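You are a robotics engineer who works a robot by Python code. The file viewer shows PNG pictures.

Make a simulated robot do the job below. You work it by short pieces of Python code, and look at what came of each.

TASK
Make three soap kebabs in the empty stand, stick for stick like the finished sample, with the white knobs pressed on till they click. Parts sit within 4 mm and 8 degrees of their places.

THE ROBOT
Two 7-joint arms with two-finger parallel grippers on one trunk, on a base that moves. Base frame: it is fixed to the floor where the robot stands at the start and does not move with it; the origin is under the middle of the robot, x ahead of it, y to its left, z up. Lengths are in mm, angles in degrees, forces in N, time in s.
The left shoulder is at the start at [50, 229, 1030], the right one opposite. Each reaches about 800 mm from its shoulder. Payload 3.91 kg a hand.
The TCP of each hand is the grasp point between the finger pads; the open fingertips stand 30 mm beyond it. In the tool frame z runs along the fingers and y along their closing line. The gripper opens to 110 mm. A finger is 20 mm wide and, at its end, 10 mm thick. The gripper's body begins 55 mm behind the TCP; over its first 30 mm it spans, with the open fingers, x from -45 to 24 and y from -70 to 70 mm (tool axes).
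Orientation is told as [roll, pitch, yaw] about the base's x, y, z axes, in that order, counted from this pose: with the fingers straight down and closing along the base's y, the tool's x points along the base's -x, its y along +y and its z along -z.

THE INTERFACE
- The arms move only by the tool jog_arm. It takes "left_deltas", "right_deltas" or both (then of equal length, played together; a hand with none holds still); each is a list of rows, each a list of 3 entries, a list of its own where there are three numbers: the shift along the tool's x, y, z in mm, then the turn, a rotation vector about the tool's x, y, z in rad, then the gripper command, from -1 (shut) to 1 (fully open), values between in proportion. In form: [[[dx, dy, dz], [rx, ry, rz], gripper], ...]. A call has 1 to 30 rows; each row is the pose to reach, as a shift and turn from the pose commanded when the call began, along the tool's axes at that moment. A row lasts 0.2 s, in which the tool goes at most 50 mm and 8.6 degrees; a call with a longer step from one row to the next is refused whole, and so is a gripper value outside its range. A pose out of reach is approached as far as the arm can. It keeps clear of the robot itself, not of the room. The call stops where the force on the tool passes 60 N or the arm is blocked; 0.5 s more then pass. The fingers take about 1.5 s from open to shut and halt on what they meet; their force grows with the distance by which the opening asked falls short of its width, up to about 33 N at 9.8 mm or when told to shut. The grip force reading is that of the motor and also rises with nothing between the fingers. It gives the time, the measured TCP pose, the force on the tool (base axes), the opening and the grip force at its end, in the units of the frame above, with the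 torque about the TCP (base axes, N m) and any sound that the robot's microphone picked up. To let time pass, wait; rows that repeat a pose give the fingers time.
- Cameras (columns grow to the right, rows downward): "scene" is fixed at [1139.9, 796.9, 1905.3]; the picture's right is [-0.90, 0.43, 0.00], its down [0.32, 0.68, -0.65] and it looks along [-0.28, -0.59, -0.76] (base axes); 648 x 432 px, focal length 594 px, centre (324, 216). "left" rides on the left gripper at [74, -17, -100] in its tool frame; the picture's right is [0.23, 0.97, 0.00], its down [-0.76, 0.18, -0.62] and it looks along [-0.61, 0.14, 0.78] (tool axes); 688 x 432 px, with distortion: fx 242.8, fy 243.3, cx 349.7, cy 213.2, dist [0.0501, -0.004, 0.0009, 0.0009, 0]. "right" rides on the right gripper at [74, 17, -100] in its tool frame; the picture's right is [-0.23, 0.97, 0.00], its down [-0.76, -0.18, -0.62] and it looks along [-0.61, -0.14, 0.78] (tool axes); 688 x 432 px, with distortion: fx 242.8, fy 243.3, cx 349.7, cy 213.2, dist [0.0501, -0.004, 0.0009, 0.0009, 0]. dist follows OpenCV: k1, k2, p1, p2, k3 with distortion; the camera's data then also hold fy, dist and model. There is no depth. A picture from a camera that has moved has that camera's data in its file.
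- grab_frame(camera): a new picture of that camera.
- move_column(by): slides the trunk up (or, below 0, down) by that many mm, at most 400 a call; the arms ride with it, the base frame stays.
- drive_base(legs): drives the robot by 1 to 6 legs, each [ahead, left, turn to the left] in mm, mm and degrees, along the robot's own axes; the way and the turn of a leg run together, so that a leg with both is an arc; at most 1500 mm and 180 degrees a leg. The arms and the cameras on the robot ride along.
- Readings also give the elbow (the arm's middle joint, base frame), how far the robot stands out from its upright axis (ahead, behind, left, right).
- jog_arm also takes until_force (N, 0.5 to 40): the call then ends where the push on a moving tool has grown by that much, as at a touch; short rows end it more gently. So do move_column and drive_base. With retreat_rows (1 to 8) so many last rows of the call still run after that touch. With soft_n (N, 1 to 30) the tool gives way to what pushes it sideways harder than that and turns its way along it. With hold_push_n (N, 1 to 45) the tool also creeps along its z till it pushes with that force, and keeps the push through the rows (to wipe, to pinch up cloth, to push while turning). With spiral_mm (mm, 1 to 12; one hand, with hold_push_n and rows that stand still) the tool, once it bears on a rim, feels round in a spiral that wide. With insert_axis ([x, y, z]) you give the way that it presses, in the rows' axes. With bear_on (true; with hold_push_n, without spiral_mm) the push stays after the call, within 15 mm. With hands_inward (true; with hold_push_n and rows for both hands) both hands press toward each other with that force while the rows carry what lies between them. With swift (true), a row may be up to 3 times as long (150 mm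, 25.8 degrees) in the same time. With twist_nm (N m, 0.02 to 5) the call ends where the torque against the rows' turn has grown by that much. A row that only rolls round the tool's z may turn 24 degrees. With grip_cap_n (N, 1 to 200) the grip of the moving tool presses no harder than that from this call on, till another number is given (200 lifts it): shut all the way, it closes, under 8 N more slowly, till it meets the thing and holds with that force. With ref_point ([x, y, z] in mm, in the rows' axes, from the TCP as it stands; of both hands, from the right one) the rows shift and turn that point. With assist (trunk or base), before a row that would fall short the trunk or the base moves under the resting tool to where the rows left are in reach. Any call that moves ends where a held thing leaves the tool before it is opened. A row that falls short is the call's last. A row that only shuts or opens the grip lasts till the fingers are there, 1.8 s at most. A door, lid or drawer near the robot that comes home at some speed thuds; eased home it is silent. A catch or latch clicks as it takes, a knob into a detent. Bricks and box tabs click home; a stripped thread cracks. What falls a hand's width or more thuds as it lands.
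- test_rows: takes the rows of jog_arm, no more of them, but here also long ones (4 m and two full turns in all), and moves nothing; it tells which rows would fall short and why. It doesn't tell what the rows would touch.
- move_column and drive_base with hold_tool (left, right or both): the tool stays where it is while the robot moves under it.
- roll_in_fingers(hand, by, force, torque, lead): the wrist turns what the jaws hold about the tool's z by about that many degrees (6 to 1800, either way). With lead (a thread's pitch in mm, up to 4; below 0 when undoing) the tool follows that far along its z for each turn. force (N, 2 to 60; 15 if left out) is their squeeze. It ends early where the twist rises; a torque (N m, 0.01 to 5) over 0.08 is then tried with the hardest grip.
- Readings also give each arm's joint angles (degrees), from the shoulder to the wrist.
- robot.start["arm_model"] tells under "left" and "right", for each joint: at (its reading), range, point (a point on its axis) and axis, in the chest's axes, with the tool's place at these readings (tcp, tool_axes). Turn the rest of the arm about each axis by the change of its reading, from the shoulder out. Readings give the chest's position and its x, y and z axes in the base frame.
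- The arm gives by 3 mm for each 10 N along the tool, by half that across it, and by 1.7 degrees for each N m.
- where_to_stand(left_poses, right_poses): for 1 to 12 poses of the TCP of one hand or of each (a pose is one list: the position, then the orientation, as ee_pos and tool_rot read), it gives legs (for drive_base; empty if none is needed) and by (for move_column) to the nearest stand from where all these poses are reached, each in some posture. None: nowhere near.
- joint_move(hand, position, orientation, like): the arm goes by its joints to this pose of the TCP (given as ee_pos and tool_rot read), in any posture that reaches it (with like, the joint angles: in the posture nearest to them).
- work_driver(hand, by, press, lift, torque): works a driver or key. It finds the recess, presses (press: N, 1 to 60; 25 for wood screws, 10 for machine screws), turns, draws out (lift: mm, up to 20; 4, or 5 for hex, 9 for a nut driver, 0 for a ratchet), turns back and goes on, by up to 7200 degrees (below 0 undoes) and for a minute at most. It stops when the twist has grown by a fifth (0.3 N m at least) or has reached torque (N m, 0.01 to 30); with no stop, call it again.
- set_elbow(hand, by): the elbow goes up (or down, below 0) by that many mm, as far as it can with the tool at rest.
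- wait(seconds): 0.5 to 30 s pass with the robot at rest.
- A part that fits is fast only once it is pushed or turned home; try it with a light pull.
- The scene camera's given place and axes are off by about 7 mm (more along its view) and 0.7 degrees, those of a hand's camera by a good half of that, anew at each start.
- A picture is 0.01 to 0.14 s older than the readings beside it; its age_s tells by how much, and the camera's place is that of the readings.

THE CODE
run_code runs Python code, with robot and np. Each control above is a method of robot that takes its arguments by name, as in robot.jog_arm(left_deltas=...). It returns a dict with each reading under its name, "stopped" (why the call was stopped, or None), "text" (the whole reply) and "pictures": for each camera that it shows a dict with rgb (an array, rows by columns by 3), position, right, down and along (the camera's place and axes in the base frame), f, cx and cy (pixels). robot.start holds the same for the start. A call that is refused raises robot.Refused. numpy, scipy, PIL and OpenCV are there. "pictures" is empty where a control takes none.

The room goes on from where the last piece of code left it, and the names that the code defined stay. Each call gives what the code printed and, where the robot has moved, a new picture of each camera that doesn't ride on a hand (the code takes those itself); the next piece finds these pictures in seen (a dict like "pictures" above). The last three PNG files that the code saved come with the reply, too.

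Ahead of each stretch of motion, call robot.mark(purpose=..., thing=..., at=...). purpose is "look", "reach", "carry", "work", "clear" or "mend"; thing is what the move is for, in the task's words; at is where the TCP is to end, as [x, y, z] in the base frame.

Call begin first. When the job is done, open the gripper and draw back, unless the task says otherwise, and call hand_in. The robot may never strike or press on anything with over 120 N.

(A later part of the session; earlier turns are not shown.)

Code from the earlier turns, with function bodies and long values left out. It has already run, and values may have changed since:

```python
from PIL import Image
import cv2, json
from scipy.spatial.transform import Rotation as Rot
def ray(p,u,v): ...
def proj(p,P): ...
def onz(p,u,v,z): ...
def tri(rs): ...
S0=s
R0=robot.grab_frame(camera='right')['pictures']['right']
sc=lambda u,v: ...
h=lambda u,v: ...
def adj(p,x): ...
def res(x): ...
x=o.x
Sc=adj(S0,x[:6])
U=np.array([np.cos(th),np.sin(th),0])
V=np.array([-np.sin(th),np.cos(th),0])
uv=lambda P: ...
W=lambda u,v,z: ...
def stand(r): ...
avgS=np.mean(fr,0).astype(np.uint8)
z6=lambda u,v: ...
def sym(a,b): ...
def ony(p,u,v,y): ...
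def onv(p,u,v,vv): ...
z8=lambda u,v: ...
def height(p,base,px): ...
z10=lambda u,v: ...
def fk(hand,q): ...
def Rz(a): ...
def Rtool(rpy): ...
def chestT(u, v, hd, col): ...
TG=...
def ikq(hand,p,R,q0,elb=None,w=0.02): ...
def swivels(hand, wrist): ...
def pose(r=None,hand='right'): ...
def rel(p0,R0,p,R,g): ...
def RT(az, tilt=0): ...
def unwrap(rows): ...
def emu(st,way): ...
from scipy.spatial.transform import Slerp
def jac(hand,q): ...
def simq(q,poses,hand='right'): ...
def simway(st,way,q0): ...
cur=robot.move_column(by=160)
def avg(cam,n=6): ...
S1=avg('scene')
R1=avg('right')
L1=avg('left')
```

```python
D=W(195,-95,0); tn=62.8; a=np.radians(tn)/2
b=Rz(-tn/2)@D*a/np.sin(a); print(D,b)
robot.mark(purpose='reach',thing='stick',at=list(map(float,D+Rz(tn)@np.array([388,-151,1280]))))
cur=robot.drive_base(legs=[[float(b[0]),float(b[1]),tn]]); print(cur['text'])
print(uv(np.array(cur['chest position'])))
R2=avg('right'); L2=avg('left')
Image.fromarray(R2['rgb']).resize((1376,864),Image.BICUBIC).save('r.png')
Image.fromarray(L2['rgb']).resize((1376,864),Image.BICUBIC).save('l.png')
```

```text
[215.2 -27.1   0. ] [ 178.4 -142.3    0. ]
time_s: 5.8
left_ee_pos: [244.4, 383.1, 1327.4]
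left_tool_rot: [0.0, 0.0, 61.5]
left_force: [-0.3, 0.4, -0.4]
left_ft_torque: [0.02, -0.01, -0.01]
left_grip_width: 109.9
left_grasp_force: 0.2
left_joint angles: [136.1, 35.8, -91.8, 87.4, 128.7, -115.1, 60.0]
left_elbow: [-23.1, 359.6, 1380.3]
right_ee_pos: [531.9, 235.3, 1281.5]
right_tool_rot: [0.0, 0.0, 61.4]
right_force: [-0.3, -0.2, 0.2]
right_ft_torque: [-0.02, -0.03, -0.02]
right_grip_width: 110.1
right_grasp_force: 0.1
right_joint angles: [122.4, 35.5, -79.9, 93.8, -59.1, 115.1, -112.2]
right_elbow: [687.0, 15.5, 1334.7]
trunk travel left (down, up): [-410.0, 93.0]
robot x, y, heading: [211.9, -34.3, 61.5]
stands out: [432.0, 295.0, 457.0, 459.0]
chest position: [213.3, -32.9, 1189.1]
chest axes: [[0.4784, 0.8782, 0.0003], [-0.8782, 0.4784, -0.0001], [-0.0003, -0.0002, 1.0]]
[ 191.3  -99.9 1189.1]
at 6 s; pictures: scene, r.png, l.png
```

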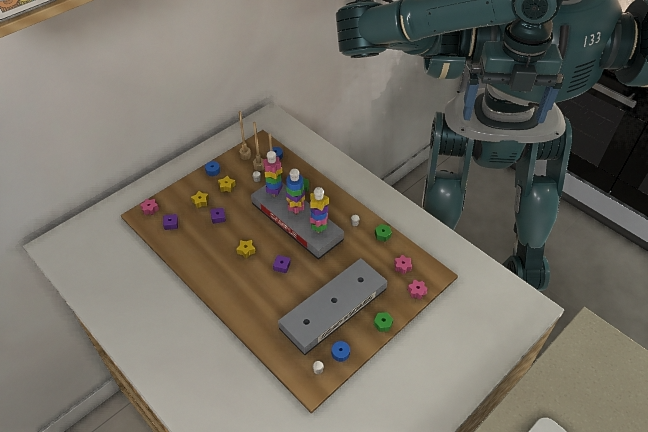

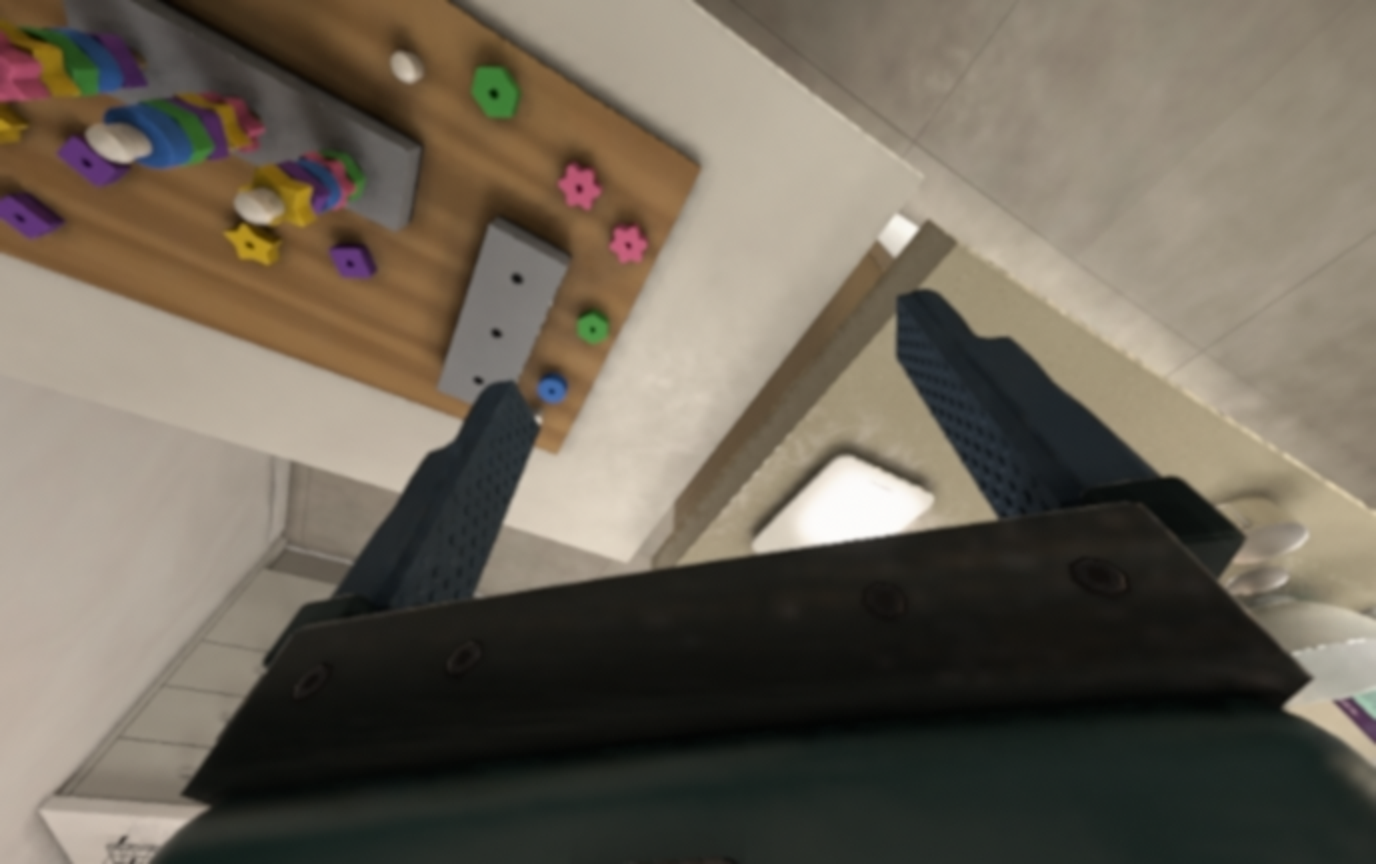

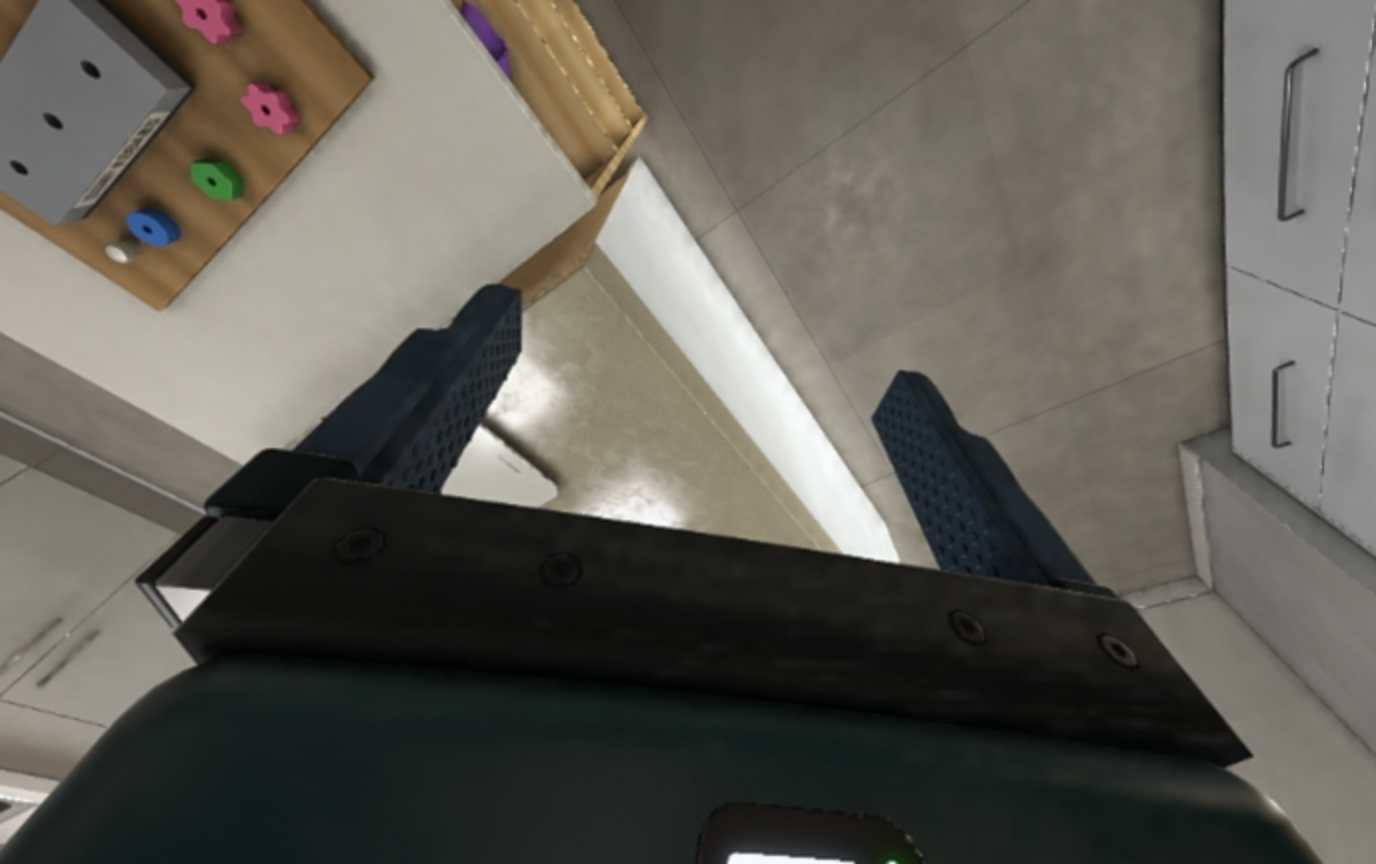

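```python
from scipy.interpolate import CubicSpline, PchipInterpolator
pR,RR=pose(cur)
CAM0=dict(t=np.array([74.,17,-100]))
def camtool(p,tp,tR): return tR.T@(p['position']-tp), tR.T@np.stack([p['right'],p['down'],p['along']],1)
ct,cR=camtool(R2,pR,RR); print(ct,np.round(cR,3).tolist())
ct0,cR0=camtool(R0,*pose(robot.start)); print(ct0,np.round(cR0,3).tolist())
def camat(tp,tR,t=None,Rm=None):
    t=ct if t is None else t; Rm=cR if Rm is None else Rm
    q={k:R2[k] for k in('f','fy','cx','cy','dist')}; M=tR@Rm
    q.update(position=tp+tR@t,right=M[:,0],down=M[:,1],along=M[:,2]); return q
def preview(ws):
    ims=[]
    for w in ws:
        c=camat(W(*w[:3]),RT(*w[3:])); im=(R2['rgb']*.6).astype(np.uint8).copy()
        def dot(P,col,r,t=''):
            if (P-c['position'])@c['along']<20: return
            x_=proj(c,P)[0]
            if abs(x_).max()>3000: return
            cv2.circle(im,(int(x_[0]),int(x_[1])),r,col,1)
            if t: cv2.putText(im,t,(int(x_[0])+5,int(x_[1])),0,.4,col)
        for k,(u,v) in {**TG,'h2':(859,-60)}.items(): dot(W(u,v,852),(255,255,0),3,k)
        for v in(-364,-288,-213):
            for z in range(885,1000,18): dot(W(755,v,z),(0,255,255),10)
        for v in(-544,-490,-436):
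            for z in range(835,981,10): dot(W(700,v,z),(255,100,100),2)
        ims.append(im)
    Image.fromarray(np.vstack([np.hstack(ims[i:i+2]) for i in range(0,len(ims),2)])).save('pv.png')
preview([(820,-110,1060,-45),(780,-130,1070,-60),(830,-330,1050,-90),(720,-340,1060,-90),(700,-436,1045,-90),(860,-300,1050,-100)])
```

```text
[  73.2   17.4 -101.3] [[-0.226, -0.761, -0.608], [0.974, -0.177, -0.141], [-0.0, -0.624, 0.781]]
[  73.6   17.5 -100.6] [[-0.227, -0.761, -0.607], [0.974, -0.178, -0.141], [-0.001, -0.623, 0.782]]
at 6 s; pictures: pv.png
```

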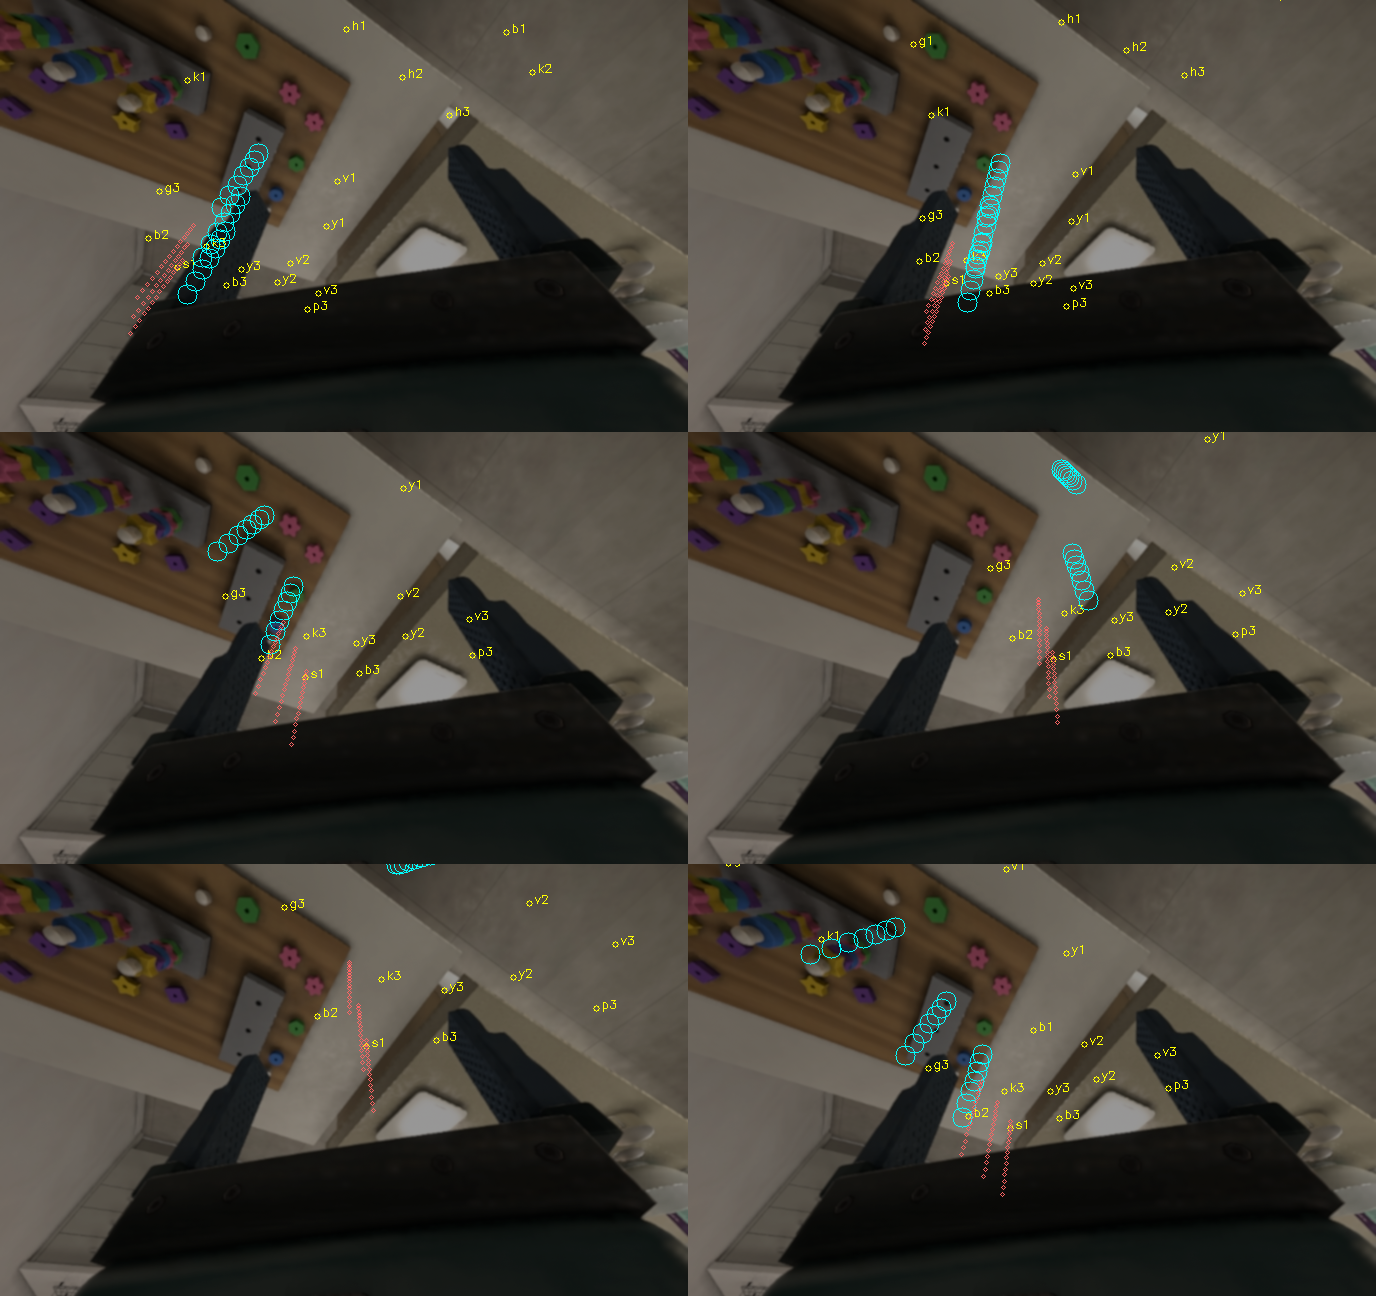

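```python
r=robot.grab_frame(camera='right'); print([k for k in r if k!='pictures']); print(r['text'])
def gcmd(mm): return float(np.clip(mm/55-1,-1,1))
G={'cmd':1.0}
def path(way,vmax=42,wmax=7.8,start=None,ease=3,nmin=2):
    """way: list of (pos,R,grip or None); smooth curve, ease in/out; returns list of (p,R,g)"""
    p0,R0_=start or pose()
    P=[p0]+[np.array(w[0],float) for w in way]; Rs=[R0_]+[w[1] for w in way]
    gs=[G['cmd']]
    for w in way: gs.append(gs[-1] if w[2] is None else w[2])
    rs=Rot.from_matrix(Rs)
    seg=[max(np.linalg.norm(P[i+1]-P[i])/vmax,np.degrees((rs[i].inv()*rs[i+1]).magnitude())/wmax,1e-3) for i in range(len(way))]
    t=np.r_[0,np.cumsum(seg)]
    tt=np.linspace(0,t[-1],600)
    Pp=PchipInterpolator(t,np.array([uv(p) for p in P]))(tt); Pp=Pp[:,:1]*U+Pp[:,1:2]*V+Pp[:,2:]*[0,0,1]
    sl=Slerp(t,rs); Rr=sl(tt)
    ds=np.maximum(np.linalg.norm(np.diff(Pp,axis=0),axis=1)/vmax,np.degrees((Rr[:-1].inv()*Rr[1:]).magnitude())/wmax)+1e-9
    S=np.r_[0,np.cumsum(ds)]
    n=nmin
    while True:
        i=np.arange(n)+.5; wv=np.minimum(1,np.minimum(i,n-i)/ease+.15)
        if wv.sum()>=S[-1]: break
        n+=1
    sk=np.cumsum(wv)/wv.sum()*S[-1]; tk=np.clip(np.interp(sk,S,tt),0,t[-1])
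    out=[(np.array([np.interp(a,tt,Pp[:,j]) for j in range(3)]),sl(a).as_matrix(),float(np.interp(a,t,gs))) for a in tk]
    return out
def rowsof(ps,start=None):
    p0,R0_=start or pose(); return unwrap([rel(p0,R0_,*a) for a in ps])
def chest(): return np.array(cur['chest position']),np.array(cur['chest axes']).T
def brief(r):
    p,R=pose(r); az=np.degrees(np.arctan2(-R[:,0]@V,-R[:,0]@U))
    extra=[l for l in r['text'].split('\n') if not l.startswith(('time_s','left_','right_ee','right_tool','right_force:','right_ft','right_gr','right_joint','right_elbow','trunk','robot x','stands','chest'))]
    print('t',r['time_s'],'uvz',uv(p),'az %.1f'%az,'rp',r['right_tool_rot'][:2],'F',r['right_force'],'T',r['right_ft_torque'],'w',r['right_grip_width'],'gf',r['right_grasp_force'],'q',np.round(r['right_joint angles']).astype(int),'el',uv(np.array(r['right_elbow'])).round(0),'ch',r['chest position'][2],'|',r['stopped'],extra)
def test(ps,start=None):
    k=max(1,int(np.ceil(len(ps)/30))); q=ps[::-1][::k][::-1]
    return robot.test_rows(right_deltas=rowsof(q))['text']
LOG=[]
def run(ps,check=True,**kw):
    global cur
    if check:
        t=test(ps)
        if 'every row' not in t: raise RuntimeError(t)
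    nch=int(np.ceil(len(ps)/30)); k=int(np.ceil(len(ps)/nch))
    for i in range(0,len(ps),k):
        r=robot.jog_arm(right_deltas=rowsof(ps[i:i+k]),**kw); cur=r; G['cmd']=ps[i:i+k][-1][2]; brief(r)
        LOG.append((ps[i:i+k][-1],{a:b for a,b in r.items() if a!='pictures'}))
        if r['stopped']: break
    return r
def simpath(ps,every=4):
    c,Rb=chest(); o=simq(cur['right_joint angles'],[(Rb.T@(p-c),Rb.T@R) for p,R,g in ps])
    return [(q,np.array([uv(c+Rb@x_) for x_ in P]),e) for q,P,e in o]
PIC={}
def snap(name,n=5,show=True):
    p=avg('right',n); p['tcp'],p['R']=pose(); p['w']=cur['right_grip_width']; PIC[name]=p
    if show: Image.fromarray(p['rgb']).resize((1376,864),Image.BICUBIC).save(name+'.png')
    return p
for n,p,r_ in(('R2',R2,cur),): p['tcp'],p['R']=pose(r_); PIC[n]=p
preview([(740,-80,1060,-5),(760,-100,1060,-15),(665,-300,1060,-65),(650,-290,1060,-55)])
wp=lambda u,v,z,az,t=0,g=None:(W(u,v,z),RT(az,t),g)
ps=path([wp(740,-80,1060,-5),wp(665,-300,1060,-65),wp(700,-436,1040,-90),wp(700,-436,975,-90)]); print(len(ps),test(ps))
for q,P,e in simpath(ps)[::4]: print(q.round(0),P[3].round(0),round(e))
```

```text
['stopped', 'text', 'taken']
taken
24 every row is in reach
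[ 122.   37.  -80.   95.  -60.  115. -112.] [ 660. -211. 1328.] 0
[ 111.   53.  -88.  103.  -73.  105. -109.] [ 681. -279. 1264.] 0
[103.  70. -95. 107. -83.  96. -98.] [ 666. -360. 1216.] 0
[106.  89. -94. 121. -84. 100. -73.] [ 610. -447. 1194.] 0
[108. 115. -89. 130. -84. 108. -59.] [ 501. -520. 1154.] 0
[107. 128. -88. 112. -94. 109. -67.] [ 434. -537. 1137.] 0
at 6 s; pictures: scene, pv.png
```

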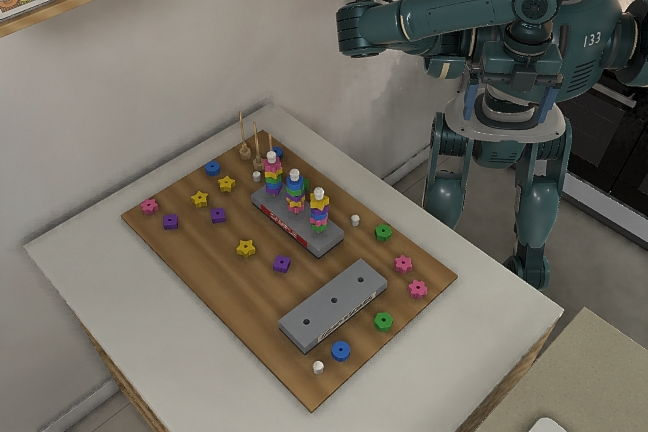

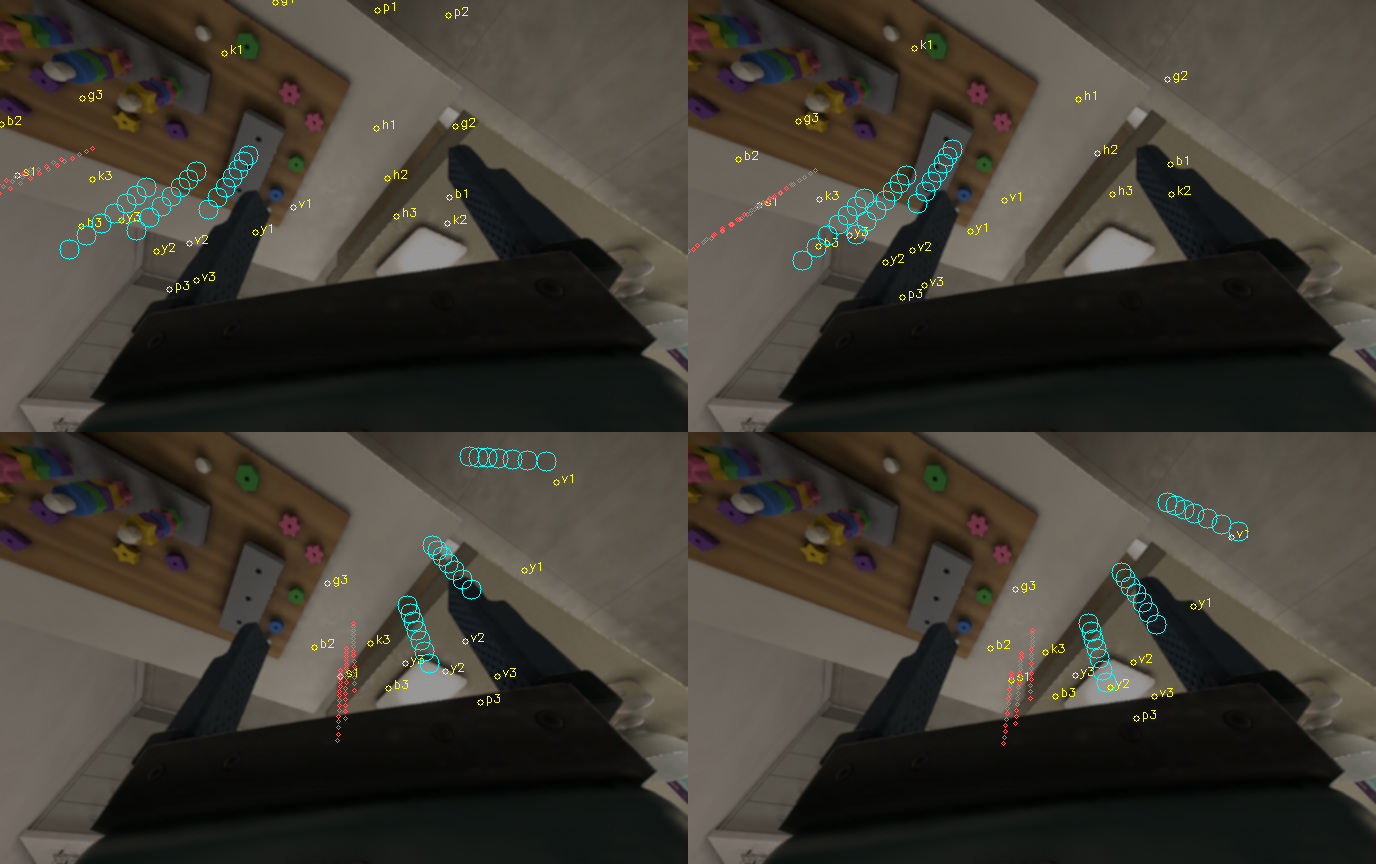

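```python
robot.mark(purpose='reach',thing='stick',at=list(map(float,W(700,-436,975))))
run(path([wp(742,-115,1055,5)]))
p=snap('look1')
print(camtool(p,*pose())[0])
```

```text
t 8.3 uvz [ 744.1 -115.5 1054.5] az 5.1 rp [-0.3, 0.1] F [0.7, 0.1, 0.3] T [0.03, -0.04, 0.0] w 110.1 gf 0.1 q [ 114   77 -106  110  -83   95 -110] el [ 645. -397. 1217.] ch 1188.9 | None ["right joints allow a turn about the tool's z of: [280.0, -60.0]"]
[  76.    17.7 -101.2]
at 8 s; pictures: scene, look1.png
```

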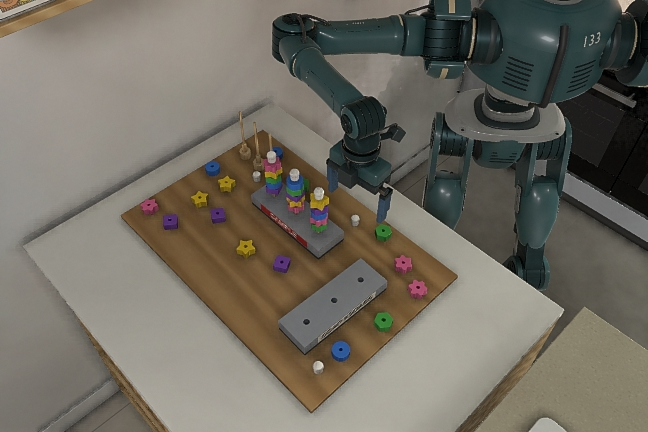

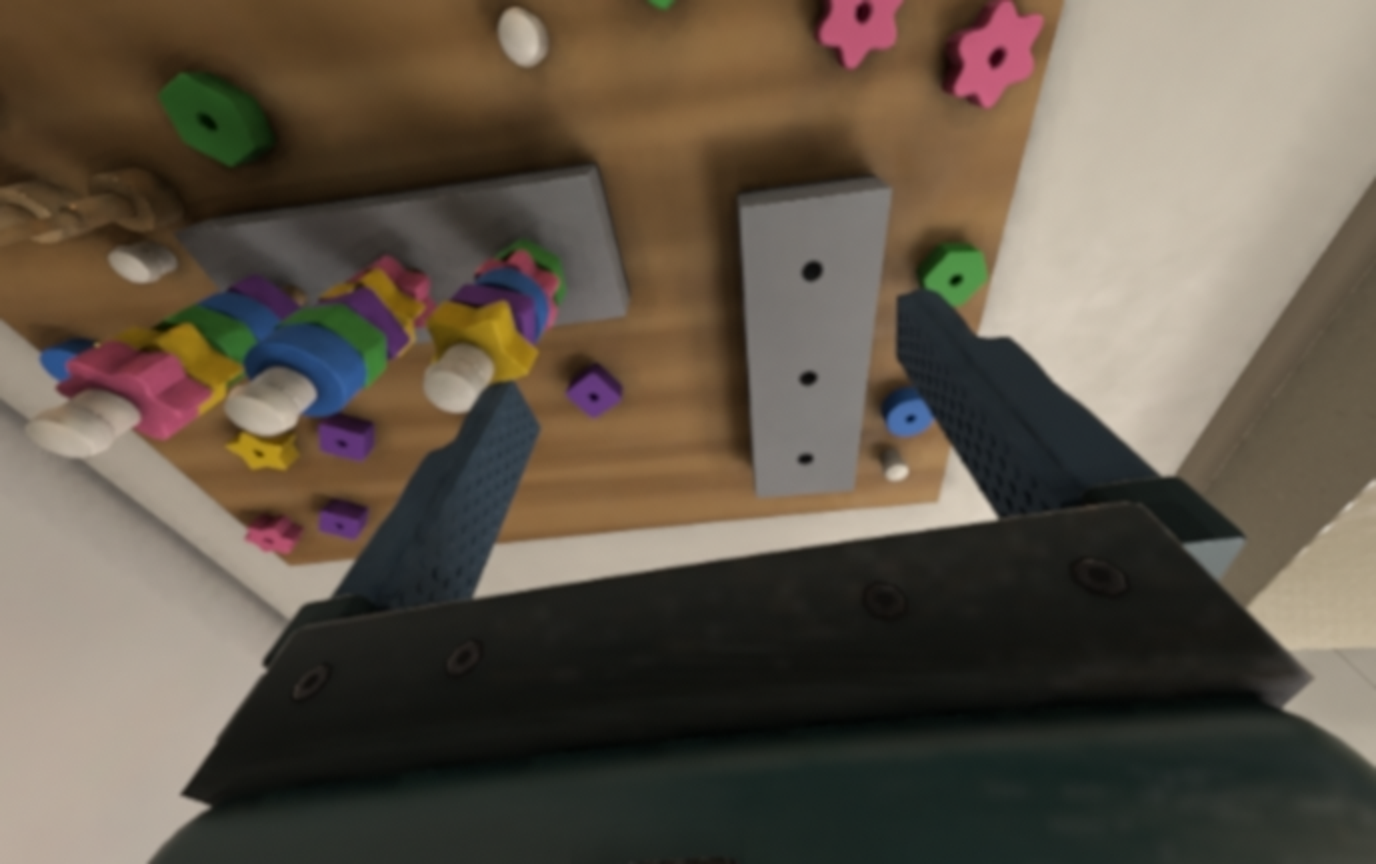

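```python
np.set_printoptions(precision=2)
for i in range(3):
    q=robot.grab_frame(camera='right')['pictures']['right']; print(q['position'],q['along']*100,q['age_s'])
print(cur['right_ee_pos'],cur['right_tool_rot'],cur['right_joint angles'],W(742,-115,1055))
r=robot.wait(seconds=0.5); print(r['right_ee_pos'],r['right_tool_rot'],r['right_joint angles'],r['chest position'],r['time_s'])
q=robot.grab_frame(camera='right')['pictures']['right']; print(q['position'],camtool(q,*pose(r))[0])
for rr in (robot.start,cur,r):
    c=np.array(rr['chest position']);Rb=np.array(rr['chest axes']).T; print(c+Rb@fk('right',rr['right_joint angles'])[0]-rr['right_ee_pos'])
print([k for k in r])
```

```text
[ 664.9  116.4 1155.7] [ 61.49  11.39 -78.04] 0.019
[ 664.9  116.4 1155.7] [ 61.49  11.39 -78.04] 0.019
[ 664.9  116.4 1155.7] [ 61.49  11.39 -78.04] 0.019
[741.6, 130.4, 1054.5] [-0.3, 0.1, 23.9] [113.7, 77.3, -106.5, 110.0, -83.1, 94.7, -110.3] [ 739.47  130.26 1055.  ]
[741.3, 130.5, 1054.8] [-0.3, 0.0, 24.0] [113.7, 77.3, -106.5, 110.1, -83.1, 94.8, -110.2] [213.8, -32.6, 1188.9] 8.8
[ 664.6  116.4 1156. ] [  75.8    17.79 -101.29]
[ 0.04  0.36 -1.08]
[-0.61 -0.43  0.05]
[-0.68 -0.88 -0.3 ]
['stopped', 'text', 'time_s', 'left_ee_pos', 'left_tool_rot', 'left_force', 'left_mean force', 'left_ft_torque', 'left_grip_width', 'left_grasp_force', 'left_joint angles', 'left_elbow', 'right_ee_pos', 'right_tool_rot', 'right_force', 'right_mean force', 'right_ft_torque', 'right_grip_width', 'right_grasp_force', 'right_joint angles', 'right_elbow', 'trunk travel left (down, up)', 'robot x, y, heading', 'stands out', 'chest position', 'chest axes', 'pictures']
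at 9 s; pictures: scene
```

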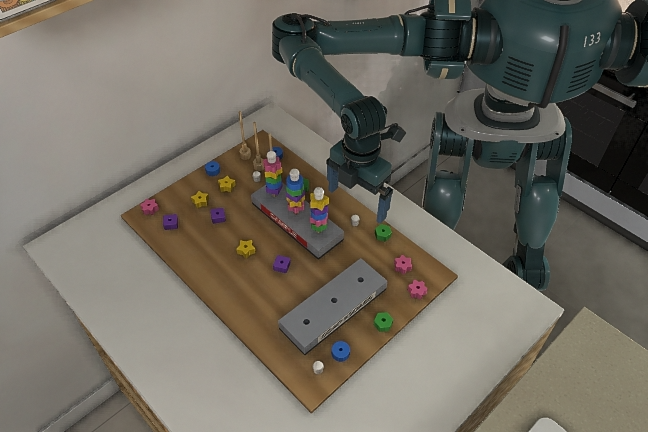

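```python
cur=r
np.set_printoptions(precision=1)
CT=np.array([74.2,17.4,-100.8])
def meas(r=None):
    r=r or cur; p,R=pose(r)
    c=np.array(r['chest position']);Rb=np.array(r['chest axes']).T
    pf=c+Rb@fk('right',r['right_joint angles'])[0]
    q=robot.grab_frame(camera='right')['pictures']['right']
    pc=q['position']-R@CT
    return p,pf,pc,R
a,b,c,Rm=meas()
CMD={'p':(a+b+c)/3*.6+.4*W(742,-115,1055),'R':RT(5.05)}
def cmdpose(): return CMD['p'].copy(),CMD['R'].copy()
_path=path
def path(way,**kw):
    kw.setdefault('start',cmdpose()); return _path(way,**kw)
def rowsof(ps,start=None):
    p0,R0_=start or cmdpose(); return unwrap([rel(p0,R0_,*a) for a in ps])
def run(ps,check=True,k=0.3,**kw):
    global cur
    if check:
        t=test(ps)
        if 'every row' not in t: raise RuntimeError(t)
    nch=int(np.ceil(len(ps)/30)); n=int(np.ceil(len(ps)/nch))
    for i in range(0,len(ps),n):
        seg=ps[i:i+n]
        r=robot.jog_arm(right_deltas=rowsof(seg),**kw); cur=r; G['cmd']=seg[-1][2]; brief(r)
        a,b,c,Rm=meas(); m=(a+b+c)/3
        LOG.append((seg[-1],(a,b,c,Rm),{x_:y_ for x_,y_ in r.items() if x_!='pictures'}))
        if r['stopped'] or kw.get('hold_push_n') or kw.get('soft_n'):
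            CMD['p'],CMD['R']=m,Rm; print('   rebased',uv(m))
            if r['stopped']: break
        else:
            CMD['p'],CMD['R']=seg[-1][0].copy(),seg[-1][1].copy()
            dr=Rot.from_matrix(Rm@CMD['R'].T).as_rotvec()
            print('   err tcp/fk/cam',uv(a-CMD['p']),uv(b-CMD['p']),uv(c-CMD['p']),'rot',np.round(np.degrees(uv(dr)),2).tolist())
            CMD['p']=CMD['p']+k*(m-CMD['p']); CMD['R']=Rot.from_rotvec(dr*k).as_matrix()@CMD['R']
        CMD['m']=m; CMD['Rm']=Rm
    return r
def snap(name,n=5,show=True):
    p=avg('right',n); p['tcp'],p['R']=CMD['m'].copy(),CMD['Rm'].copy(); p['cmd']=cmdpose(); p['w']=cur['right_grip_width']; PIC[name]=p
    if show: Image.fromarray(p['rgb']).resize((1376,864),Image.BICUBIC).save(name+'.png')
    return p
PIC['look1']['tcp']=(a+b+c)/3
run(path([wp(655,-300,1050,-48)]))
p=snap('look2')
```

```text
t 11.0 uvz [ 655.4 -298.8 1048.9] az -47.9 rp [-0.1, 0.2] F [0.9, 0.4, -0.5] T [0.0, 0.01, 0.02] w 110.1 gf 0.1 q [104 119 -88 132 -85 105 -76] el [ 479. -526. 1160.] ch 1188.9 | None ["right joints allow a turn about the tool's z of: [250.0, -90.0]"]
   err tcp/fk/cam [ 0.4  1.2 -1.1] [ 0.4  0.7 -1.5] [ 0.2  1.1 -0.7] rot [0.08, 0.21, 0.1]
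at 11 s; pictures: scene, look2.png
```

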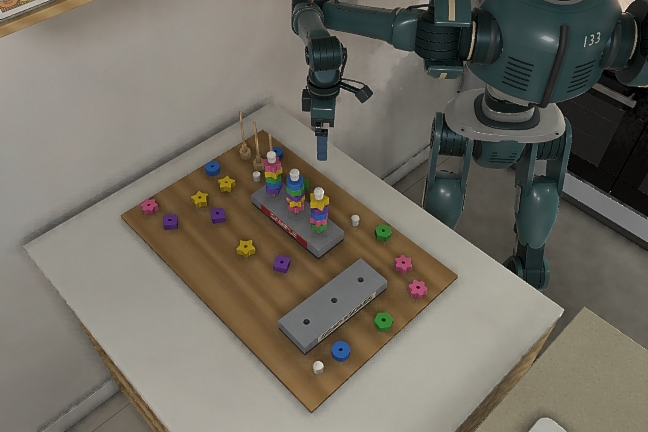

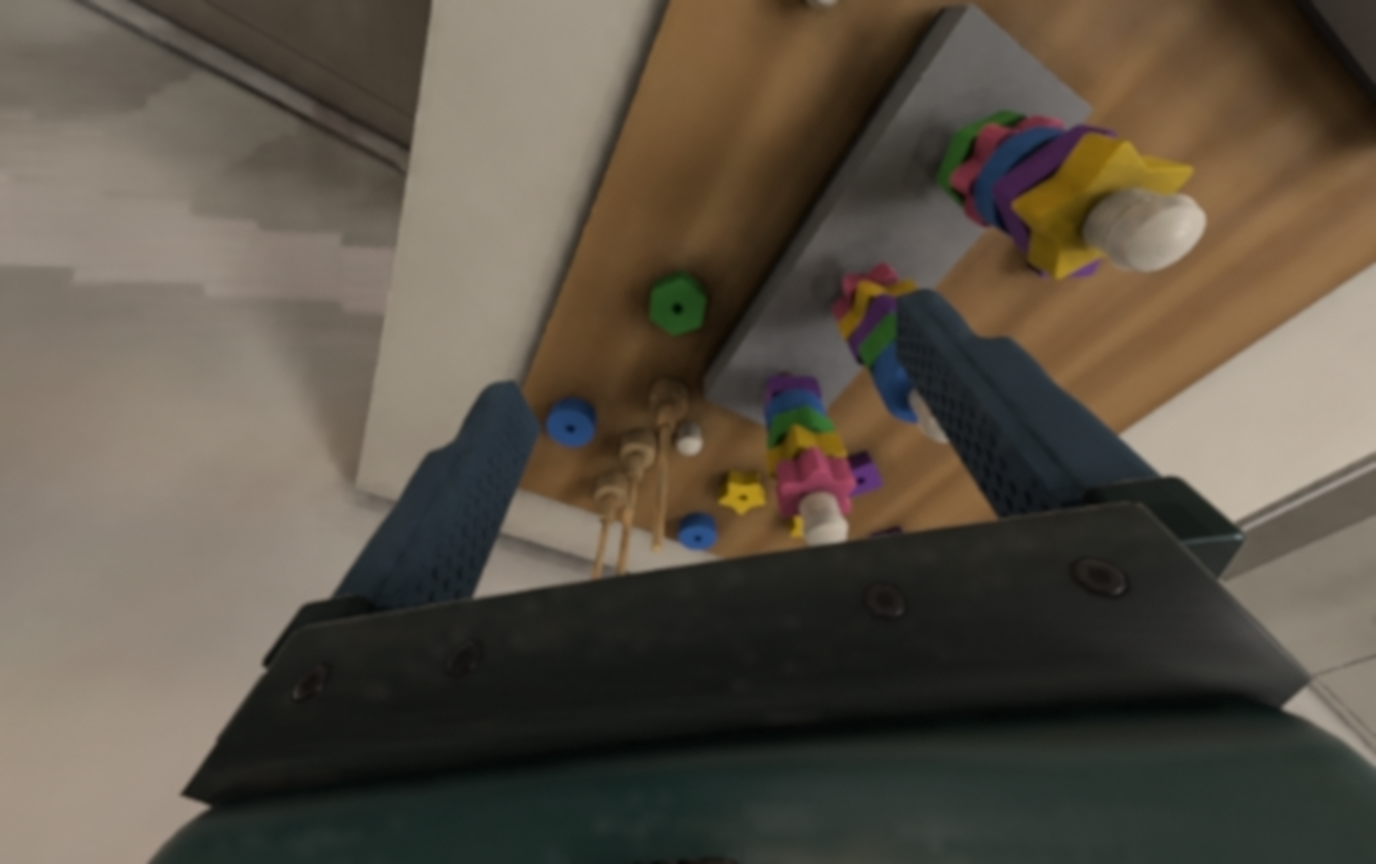

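```python
from scipy import ndimage as ndi
from scipy.sparse import lil_matrix
FE={k:W(*TG[k],851) for k in TG if k[0] in 'gpbvy'}
FE.update(h1=W(784,-55,863),h2=W(859,-58,863),h3=W(934,-61,863))
def blob(p,X,rad=4.5,tol=1.6):
    c=proj(p,X)[0]; H_,W_=p['rgb'].shape[:2]
    if (X-p['position'])@p['along']<30: return None
    ang=np.linspace(0,2*np.pi,24,endpoint=False); ring=np.stack([np.cos(ang),np.sin(ang),0*ang],1)
    val=p['rgb'].max(2).astype(float)
    if not(5<c[0]<W_-6 and 5<c[1]<H_-6): return None
    m=np.zeros((H_,W_),np.uint8); cv2.fillPoly(m,[np.round(proj(p,X+ring*rad*tol)).astype(np.int32)],1)
    sm=ndi.gaussian_filter(val,.7); yy,xx=np.nonzero(m); i=np.argmin(sm[yy,xx]); c2=np.array([xx[i],yy[i]],float)
    for it in range(4):
        rp=proj(p,X+ring*(rad+3.5))-c+c2
        if rp.min()<0 or rp[:,0].max()>W_-1 or rp[:,1].max()>H_-1: return None
        bgs=ndi.map_coordinates(val,rp[:,::-1].T,order=1); bg=np.median(bgs)
        m=np.zeros((H_,W_),np.uint8); cv2.fillPoly(m,[np.round(rp*16).astype(np.int32)],1,shift=4); yy,xx=np.nonzero(m)
        v=val[yy,xx]; dk=bg-v.min()
        if dk<.25*bg: return None
        w=np.clip(((bg-v)/dk-.15)/.5,0,1); c2=np.array([xx@w,yy@w])/w.sum()
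    if np.percentile(bgs,8)<.72*bg: return None
    return c2
GM=np.zeros((432,688),np.uint8)
for poly in ([(0,864),(140,864),(215,805),(180,795),(262,660),(300,600),(335,590),(425,450),(490,375),(520,380),(545,430),(478,592),(995,515),(890,360),(893,290),(935,285),(1010,335),(1160,472),(1190,475),(1248,535),(1230,585),(1315,680),(1376,780),(1376,864)],): cv2.fillPoly(GM,[(np.array(poly)/2).astype(np.int32)],1)
GM=cv2.dilate(GM,np.ones((5,5)))
# state
HE=np.zeros(6); SE=x[:6].copy(); LE=x[6:12].copy(); DP={}
for n,p,rr in(('R0',R0,robot.start),):
    p['tcp'],p['R']=pose(rr); PIC[n]=p
R1['tcp'],R1['R']=np.array([388.3,-151.4,1280.3]),Rtool([0,0,0]); PIC['R1']=R1
PIC['look1']['cmd']=None
cRn=np.linalg.svd(cR+cR0); cRn=cRn[0]@cRn[2]
def camof(n,he=None,dp=None):
    p=PIC[n]; he=HE if he is None else he; dp=DP.get(n,np.zeros(6)) if dp is None else dp
    R=Rot.from_rotvec(dp[3:]).as_matrix()@p['R']
    q=camat(p['tcp']+dp[:3],R,CT+he[:3],Rot.from_rotvec(he[3:]).as_matrix()@cRn); q['rgb']=p['rgb']; return q
SA=dict(S0); SA['rgb']=avgS
def scam(rgb=None):
    q=adj(SA,SE); q['rgb']=avgS if rgb is None else rgb; return q
OBS={}
def detect(n,keys=None,tol=1.6,mask=GM):
    c=scam() if n=='S' else camof(n); OBS[n]={}
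    for k in keys or FE:
        b_=blob(c,FE[k],5.5 if k[0]=='h' else 4.2,tol)
        if b_ is None: continue
        if n!='S' and mask is not None and mask[int(b_[1]),int(b_[0])]: continue
        OBS[n][k]=b_
def showobs(n,fn=None):
    c=scam() if n=='S' else camof(n); im=cv2.resize(c['rgb'],None,fx=2,fy=2,interpolation=cv2.INTER_CUBIC)
    for k,b_ in OBS[n].items():
        q=(b_*2+.5).round().astype(int); cv2.drawMarker(im,tuple(map(int,q)),(255,255,255),0,7); cv2.putText(im,k,(int(q[0])+12,int(q[1])-12),0,.6,(255,0,0),2)
    Image.fromarray(im).save(fn or n+'_o.png')
for n in('S','R0','R1','R2','look1','look2'): detect(n,tol=2.2); print(n,list(OBS[n]))
showobs('S');showobs('look1');showobs('look2')
```

```text
S ['g1', 'p1', 'p2', 'g2', 'b1', 'v1', 'y1', 'v2', 'y2', 'y3', 'b3', 'v3', 'p3', 'b2', 'g3', 'h1', 'h2', 'h3']
R0 ['p1', 'p2', 'g2', 'g3']
R1 ['p1', 'p2', 'g2']
R2 ['g1', 'p1', 'p2', 'g2', 'b1', 'v1', 'y1', 'v2', 'v3', 'h1', 'h2', 'h3']
look1 ['p2', 'g2', 'b1', 'v1', 'p3', 'g3', 'h1', 'h2', 'h3']
look2 ['v1', 'v2', 'y3', 'b3', 'b2', 'g3']
at 11 s; pictures: S_o.png, look1_o.png, look2_o.png
```

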